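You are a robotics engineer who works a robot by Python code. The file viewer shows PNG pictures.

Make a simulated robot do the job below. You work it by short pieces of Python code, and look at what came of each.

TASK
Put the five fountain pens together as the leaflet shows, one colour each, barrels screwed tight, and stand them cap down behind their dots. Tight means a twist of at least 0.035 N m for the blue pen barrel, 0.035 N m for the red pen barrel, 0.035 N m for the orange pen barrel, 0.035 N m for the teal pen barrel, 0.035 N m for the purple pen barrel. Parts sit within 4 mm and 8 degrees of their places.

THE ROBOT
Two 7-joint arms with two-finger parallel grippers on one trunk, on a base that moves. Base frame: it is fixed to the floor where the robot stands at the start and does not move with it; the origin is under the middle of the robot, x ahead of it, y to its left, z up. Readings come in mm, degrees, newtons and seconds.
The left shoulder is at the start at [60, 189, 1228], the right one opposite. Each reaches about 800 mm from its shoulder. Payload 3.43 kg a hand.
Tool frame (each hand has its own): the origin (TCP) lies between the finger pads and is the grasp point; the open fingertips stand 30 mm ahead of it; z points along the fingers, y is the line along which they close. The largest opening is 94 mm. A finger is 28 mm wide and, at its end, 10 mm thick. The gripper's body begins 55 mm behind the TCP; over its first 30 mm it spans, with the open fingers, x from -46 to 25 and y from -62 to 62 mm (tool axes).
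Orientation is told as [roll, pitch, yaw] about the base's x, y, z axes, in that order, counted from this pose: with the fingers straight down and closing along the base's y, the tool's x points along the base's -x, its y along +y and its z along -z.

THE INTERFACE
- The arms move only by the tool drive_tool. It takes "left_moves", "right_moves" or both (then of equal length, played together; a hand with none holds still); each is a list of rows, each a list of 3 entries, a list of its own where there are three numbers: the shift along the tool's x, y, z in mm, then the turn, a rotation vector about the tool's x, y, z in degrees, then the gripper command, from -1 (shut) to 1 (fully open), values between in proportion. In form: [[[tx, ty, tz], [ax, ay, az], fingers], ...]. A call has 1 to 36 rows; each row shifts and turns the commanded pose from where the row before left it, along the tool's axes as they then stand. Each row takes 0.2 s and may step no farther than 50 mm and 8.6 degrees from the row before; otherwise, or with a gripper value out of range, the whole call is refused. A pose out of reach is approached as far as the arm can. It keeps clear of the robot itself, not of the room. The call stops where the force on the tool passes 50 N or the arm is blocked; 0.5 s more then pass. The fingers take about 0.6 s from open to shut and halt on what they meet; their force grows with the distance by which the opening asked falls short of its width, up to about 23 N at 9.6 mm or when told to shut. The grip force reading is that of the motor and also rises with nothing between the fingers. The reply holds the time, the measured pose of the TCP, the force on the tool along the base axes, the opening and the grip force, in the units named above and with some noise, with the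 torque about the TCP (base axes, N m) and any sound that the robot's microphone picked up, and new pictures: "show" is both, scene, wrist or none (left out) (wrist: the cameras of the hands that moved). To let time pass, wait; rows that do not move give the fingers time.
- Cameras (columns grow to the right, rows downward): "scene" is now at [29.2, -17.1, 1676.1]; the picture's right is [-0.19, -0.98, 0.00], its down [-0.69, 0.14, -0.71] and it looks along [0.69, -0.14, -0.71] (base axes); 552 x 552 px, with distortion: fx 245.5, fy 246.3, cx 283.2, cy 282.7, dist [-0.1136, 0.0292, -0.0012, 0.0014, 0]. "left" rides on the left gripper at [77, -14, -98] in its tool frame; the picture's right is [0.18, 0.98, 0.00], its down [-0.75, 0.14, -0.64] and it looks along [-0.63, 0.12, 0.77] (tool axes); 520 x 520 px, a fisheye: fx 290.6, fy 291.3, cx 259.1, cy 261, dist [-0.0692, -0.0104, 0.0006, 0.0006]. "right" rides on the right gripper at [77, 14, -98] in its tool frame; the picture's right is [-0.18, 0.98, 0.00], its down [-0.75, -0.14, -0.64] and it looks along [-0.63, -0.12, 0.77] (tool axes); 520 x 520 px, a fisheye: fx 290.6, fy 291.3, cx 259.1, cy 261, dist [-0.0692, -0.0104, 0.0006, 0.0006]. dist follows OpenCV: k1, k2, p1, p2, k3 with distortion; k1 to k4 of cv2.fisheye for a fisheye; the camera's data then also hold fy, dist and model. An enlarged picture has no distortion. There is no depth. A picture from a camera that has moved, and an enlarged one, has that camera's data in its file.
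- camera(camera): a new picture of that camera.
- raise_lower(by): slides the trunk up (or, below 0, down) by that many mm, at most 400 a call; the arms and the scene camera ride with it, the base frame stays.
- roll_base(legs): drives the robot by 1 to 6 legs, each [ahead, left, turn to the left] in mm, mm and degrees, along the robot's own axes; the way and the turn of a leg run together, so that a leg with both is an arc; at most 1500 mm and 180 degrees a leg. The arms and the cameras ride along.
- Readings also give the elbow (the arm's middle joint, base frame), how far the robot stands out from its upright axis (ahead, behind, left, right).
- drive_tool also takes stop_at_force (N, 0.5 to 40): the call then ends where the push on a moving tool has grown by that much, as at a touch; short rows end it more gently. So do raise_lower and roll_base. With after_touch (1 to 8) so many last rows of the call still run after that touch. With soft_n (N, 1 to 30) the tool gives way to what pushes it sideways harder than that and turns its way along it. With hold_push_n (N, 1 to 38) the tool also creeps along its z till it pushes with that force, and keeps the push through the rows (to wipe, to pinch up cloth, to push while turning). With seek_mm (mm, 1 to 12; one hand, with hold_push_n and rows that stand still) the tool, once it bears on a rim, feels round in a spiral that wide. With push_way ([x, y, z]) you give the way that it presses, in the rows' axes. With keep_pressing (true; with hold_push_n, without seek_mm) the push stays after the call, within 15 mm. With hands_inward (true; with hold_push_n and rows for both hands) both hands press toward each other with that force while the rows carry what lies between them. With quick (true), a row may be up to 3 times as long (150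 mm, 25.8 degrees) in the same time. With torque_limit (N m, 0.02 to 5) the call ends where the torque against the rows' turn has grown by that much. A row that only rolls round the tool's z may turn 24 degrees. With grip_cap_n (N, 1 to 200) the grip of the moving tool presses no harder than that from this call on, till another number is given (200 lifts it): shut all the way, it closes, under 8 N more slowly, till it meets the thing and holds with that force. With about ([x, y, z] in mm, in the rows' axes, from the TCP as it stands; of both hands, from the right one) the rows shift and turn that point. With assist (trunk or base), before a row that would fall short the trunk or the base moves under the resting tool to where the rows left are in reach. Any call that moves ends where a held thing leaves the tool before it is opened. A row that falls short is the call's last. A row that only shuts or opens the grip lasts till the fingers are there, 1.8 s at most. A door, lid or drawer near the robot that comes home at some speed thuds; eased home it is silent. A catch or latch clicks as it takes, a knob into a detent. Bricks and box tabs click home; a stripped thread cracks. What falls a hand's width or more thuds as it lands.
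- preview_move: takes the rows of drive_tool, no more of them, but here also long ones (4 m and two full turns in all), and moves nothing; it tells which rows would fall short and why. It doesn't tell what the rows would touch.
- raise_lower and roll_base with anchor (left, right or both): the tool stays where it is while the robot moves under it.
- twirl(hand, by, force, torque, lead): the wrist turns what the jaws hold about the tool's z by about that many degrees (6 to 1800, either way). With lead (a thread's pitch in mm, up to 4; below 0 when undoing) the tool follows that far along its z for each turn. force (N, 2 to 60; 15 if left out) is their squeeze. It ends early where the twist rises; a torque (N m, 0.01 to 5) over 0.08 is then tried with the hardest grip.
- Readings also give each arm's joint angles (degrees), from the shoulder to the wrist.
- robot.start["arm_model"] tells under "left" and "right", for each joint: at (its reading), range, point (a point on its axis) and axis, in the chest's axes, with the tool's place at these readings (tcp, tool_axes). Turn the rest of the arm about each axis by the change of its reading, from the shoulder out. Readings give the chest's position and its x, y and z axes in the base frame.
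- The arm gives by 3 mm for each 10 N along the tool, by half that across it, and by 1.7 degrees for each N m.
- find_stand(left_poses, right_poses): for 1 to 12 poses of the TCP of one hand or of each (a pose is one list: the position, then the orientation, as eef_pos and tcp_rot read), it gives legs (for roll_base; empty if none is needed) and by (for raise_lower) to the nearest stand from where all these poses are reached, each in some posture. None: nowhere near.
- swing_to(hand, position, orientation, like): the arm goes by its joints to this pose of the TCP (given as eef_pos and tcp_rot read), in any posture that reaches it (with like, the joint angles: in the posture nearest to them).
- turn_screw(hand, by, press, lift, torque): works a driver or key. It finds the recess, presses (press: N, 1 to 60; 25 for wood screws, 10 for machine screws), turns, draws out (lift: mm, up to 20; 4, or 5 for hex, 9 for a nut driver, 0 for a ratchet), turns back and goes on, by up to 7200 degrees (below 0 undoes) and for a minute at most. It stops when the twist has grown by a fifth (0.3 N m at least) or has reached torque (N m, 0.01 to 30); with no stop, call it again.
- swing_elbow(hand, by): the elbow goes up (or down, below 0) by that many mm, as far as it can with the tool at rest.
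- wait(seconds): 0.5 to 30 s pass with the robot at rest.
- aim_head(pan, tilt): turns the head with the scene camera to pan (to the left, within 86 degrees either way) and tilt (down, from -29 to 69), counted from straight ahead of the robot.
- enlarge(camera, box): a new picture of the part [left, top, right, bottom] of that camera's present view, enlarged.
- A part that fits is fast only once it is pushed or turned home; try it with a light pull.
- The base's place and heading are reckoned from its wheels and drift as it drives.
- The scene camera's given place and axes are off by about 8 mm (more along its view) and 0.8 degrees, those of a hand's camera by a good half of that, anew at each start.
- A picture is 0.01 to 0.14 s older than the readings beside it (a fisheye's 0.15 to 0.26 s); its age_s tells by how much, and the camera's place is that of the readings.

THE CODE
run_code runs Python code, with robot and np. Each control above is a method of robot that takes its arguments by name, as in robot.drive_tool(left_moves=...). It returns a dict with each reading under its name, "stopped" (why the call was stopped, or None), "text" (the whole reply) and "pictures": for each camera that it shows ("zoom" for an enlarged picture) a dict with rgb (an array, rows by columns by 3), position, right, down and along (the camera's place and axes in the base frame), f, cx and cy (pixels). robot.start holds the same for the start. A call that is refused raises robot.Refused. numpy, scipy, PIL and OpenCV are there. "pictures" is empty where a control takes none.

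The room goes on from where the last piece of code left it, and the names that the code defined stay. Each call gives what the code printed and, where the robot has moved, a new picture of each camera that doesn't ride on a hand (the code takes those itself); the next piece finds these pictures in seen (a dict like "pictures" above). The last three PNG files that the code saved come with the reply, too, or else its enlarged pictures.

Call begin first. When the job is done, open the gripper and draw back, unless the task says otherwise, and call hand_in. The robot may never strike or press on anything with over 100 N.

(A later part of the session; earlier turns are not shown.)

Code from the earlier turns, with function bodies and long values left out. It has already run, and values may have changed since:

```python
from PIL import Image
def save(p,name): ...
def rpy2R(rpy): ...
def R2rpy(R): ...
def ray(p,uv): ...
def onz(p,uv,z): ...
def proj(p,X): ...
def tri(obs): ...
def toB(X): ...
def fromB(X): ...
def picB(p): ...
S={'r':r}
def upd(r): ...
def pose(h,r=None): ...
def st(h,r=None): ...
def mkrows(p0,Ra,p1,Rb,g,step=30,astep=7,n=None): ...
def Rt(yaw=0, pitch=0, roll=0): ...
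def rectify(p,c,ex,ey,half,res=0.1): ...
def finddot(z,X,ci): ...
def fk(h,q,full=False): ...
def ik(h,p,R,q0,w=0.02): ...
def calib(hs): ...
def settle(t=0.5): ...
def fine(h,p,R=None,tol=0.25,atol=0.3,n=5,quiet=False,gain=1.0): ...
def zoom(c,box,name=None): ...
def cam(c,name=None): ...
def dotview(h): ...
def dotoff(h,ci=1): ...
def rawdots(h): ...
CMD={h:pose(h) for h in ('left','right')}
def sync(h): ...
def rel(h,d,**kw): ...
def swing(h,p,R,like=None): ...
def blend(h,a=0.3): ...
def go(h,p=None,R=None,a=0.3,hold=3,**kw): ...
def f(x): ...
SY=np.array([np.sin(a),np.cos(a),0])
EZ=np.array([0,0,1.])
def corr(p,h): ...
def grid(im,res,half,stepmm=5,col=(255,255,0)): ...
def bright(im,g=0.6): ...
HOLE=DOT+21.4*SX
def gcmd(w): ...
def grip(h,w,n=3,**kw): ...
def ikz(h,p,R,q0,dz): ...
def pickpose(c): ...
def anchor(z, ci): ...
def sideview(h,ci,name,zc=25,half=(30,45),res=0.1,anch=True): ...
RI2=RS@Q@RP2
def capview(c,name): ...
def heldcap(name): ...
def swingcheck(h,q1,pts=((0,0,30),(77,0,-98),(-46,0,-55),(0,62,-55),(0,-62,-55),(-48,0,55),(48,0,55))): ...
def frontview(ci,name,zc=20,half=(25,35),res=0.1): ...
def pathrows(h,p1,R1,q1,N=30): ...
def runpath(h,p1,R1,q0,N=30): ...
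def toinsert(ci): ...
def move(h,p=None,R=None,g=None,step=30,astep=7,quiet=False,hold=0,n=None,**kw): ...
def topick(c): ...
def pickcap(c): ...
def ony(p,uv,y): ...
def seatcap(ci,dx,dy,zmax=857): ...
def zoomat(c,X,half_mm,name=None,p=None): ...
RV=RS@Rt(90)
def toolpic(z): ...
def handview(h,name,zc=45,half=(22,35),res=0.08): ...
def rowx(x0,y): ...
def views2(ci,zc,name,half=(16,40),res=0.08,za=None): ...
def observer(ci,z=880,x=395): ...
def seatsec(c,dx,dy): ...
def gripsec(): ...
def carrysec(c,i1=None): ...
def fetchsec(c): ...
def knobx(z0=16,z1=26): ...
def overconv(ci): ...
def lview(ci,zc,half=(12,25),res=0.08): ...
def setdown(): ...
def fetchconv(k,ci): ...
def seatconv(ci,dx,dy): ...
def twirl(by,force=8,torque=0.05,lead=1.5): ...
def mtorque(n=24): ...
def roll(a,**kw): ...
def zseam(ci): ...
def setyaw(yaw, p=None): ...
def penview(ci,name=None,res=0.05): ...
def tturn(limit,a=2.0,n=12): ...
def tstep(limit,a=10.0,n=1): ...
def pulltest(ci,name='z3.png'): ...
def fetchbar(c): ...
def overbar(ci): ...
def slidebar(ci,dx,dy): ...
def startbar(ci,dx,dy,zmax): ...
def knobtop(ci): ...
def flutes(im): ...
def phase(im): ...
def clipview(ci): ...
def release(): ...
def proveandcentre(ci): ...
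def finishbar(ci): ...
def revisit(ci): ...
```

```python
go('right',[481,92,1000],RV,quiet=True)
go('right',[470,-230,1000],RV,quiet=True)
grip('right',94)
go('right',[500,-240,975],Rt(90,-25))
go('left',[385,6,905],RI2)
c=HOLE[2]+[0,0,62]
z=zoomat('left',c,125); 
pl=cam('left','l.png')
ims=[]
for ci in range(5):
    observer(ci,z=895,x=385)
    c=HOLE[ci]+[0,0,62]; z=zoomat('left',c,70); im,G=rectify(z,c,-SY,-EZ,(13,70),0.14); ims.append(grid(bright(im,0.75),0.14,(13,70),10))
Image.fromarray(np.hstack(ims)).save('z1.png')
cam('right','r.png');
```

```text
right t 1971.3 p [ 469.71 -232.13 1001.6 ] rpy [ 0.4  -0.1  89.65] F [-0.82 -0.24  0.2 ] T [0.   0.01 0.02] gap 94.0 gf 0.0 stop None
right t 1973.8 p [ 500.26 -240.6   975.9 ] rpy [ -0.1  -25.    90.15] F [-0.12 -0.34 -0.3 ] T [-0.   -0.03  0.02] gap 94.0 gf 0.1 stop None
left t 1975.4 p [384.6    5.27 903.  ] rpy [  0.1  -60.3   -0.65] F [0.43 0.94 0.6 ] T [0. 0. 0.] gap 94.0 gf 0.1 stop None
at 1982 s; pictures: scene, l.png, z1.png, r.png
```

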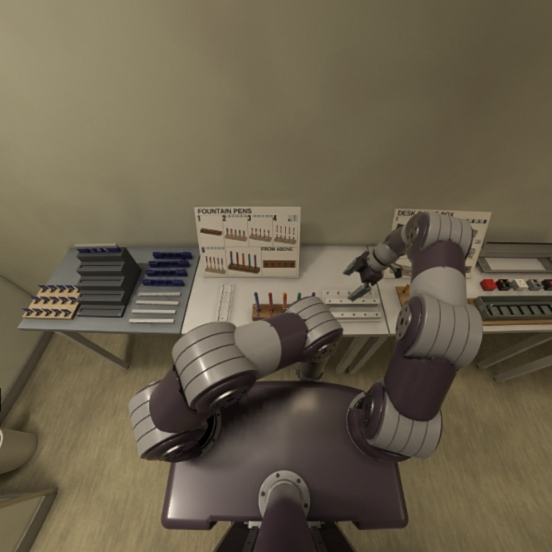

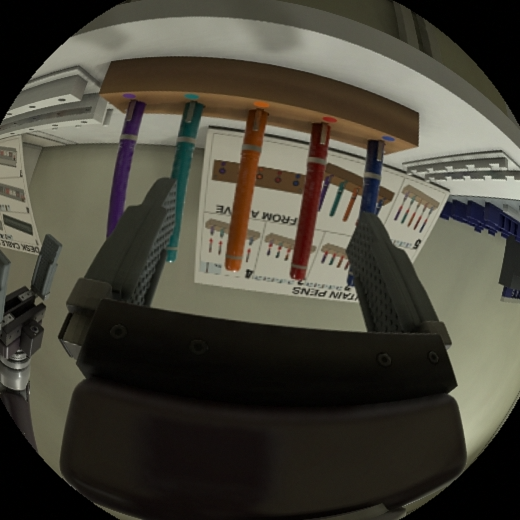

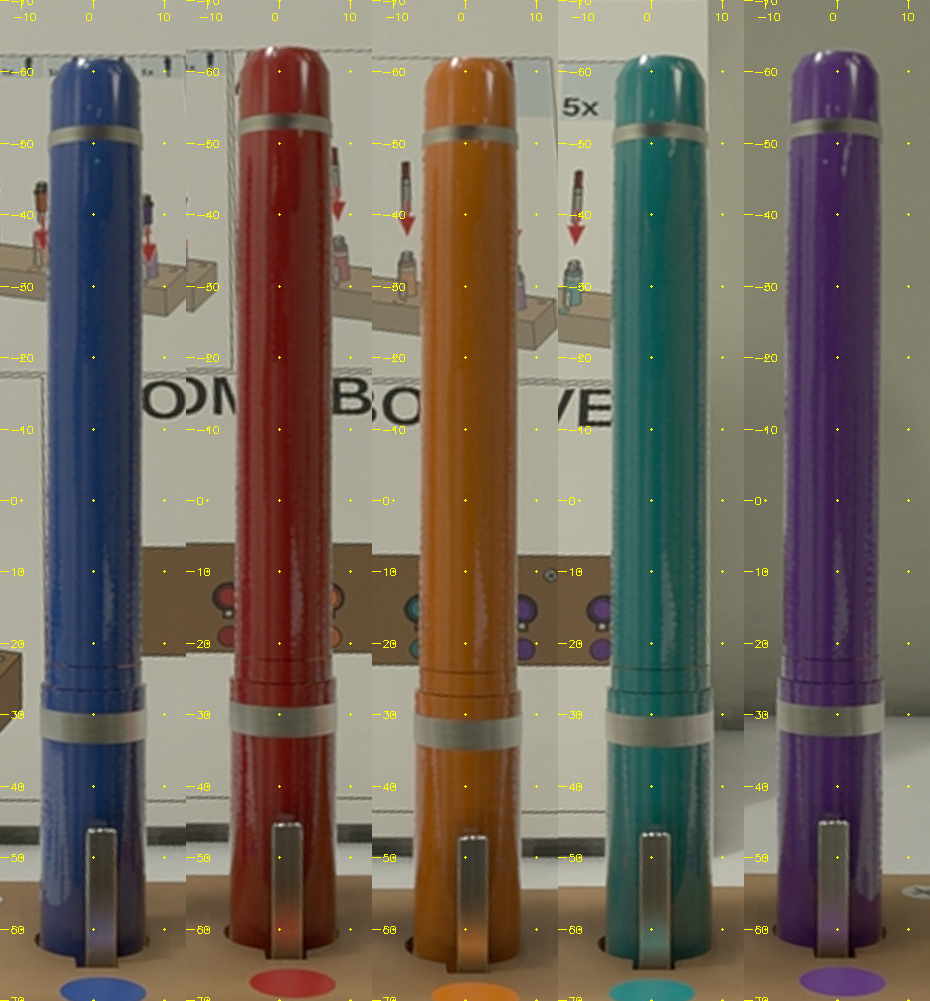

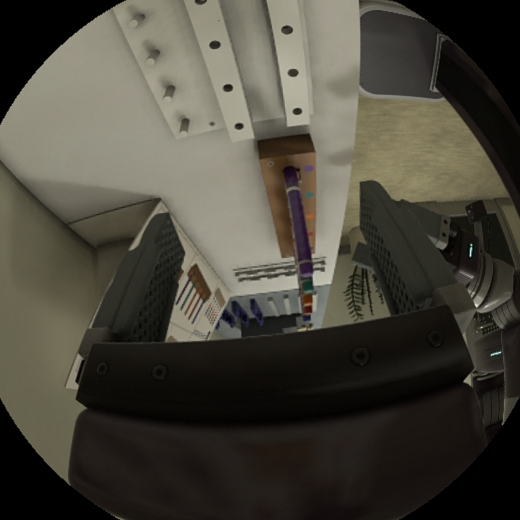

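```python
p=CMD['left'][0]
go('left',[385,p[1],930],RI2,quiet=True); go('left',[395,270,950],RI2)
go('right',[440,-290,1020],Rt(90,-10))
settle(2.0); print(S['r']['left_finger_gap'],S['r']['right_finger_gap'])
z=zoom('scene',[215,200,385,340],'z1.png'); z=zoom('scene',[245,265,325,335],'z2.png')
```

```text
left t 1987.3 p [397.05 270.07 949.5 ] rpy [ -0.3  -60.    -0.35] F [-0.06  0.08  0.2 ] T [0.02 0.02 0.  ] gap 94.0 gf 0.1 stop None
right t 1988.7 p [ 438.82 -288.51 1020.2 ] rpy [  0.3  -10.2   89.85] F [0.96 0.21 0.1 ] T [-0.03  0.02  0.01] gap 94.0 gf 0.1 stop None
94.0 94.0
at 1991 s; pictures: scene, z1.png, z2.png
```

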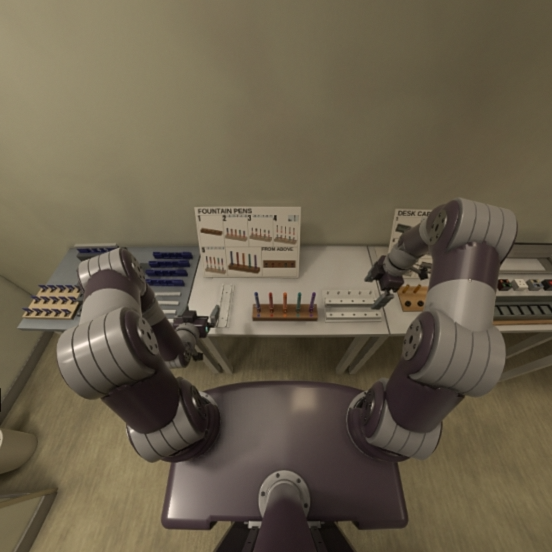

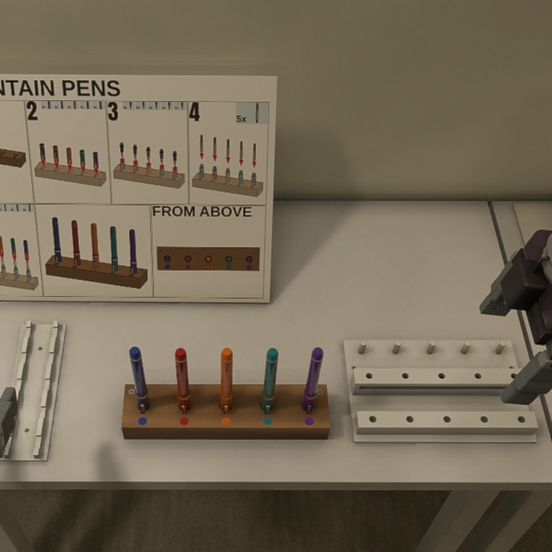

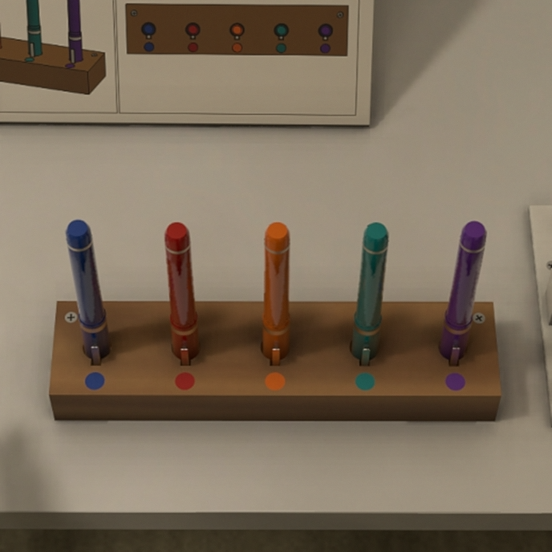

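Request:
hand_in()

```text
Handed in.
```

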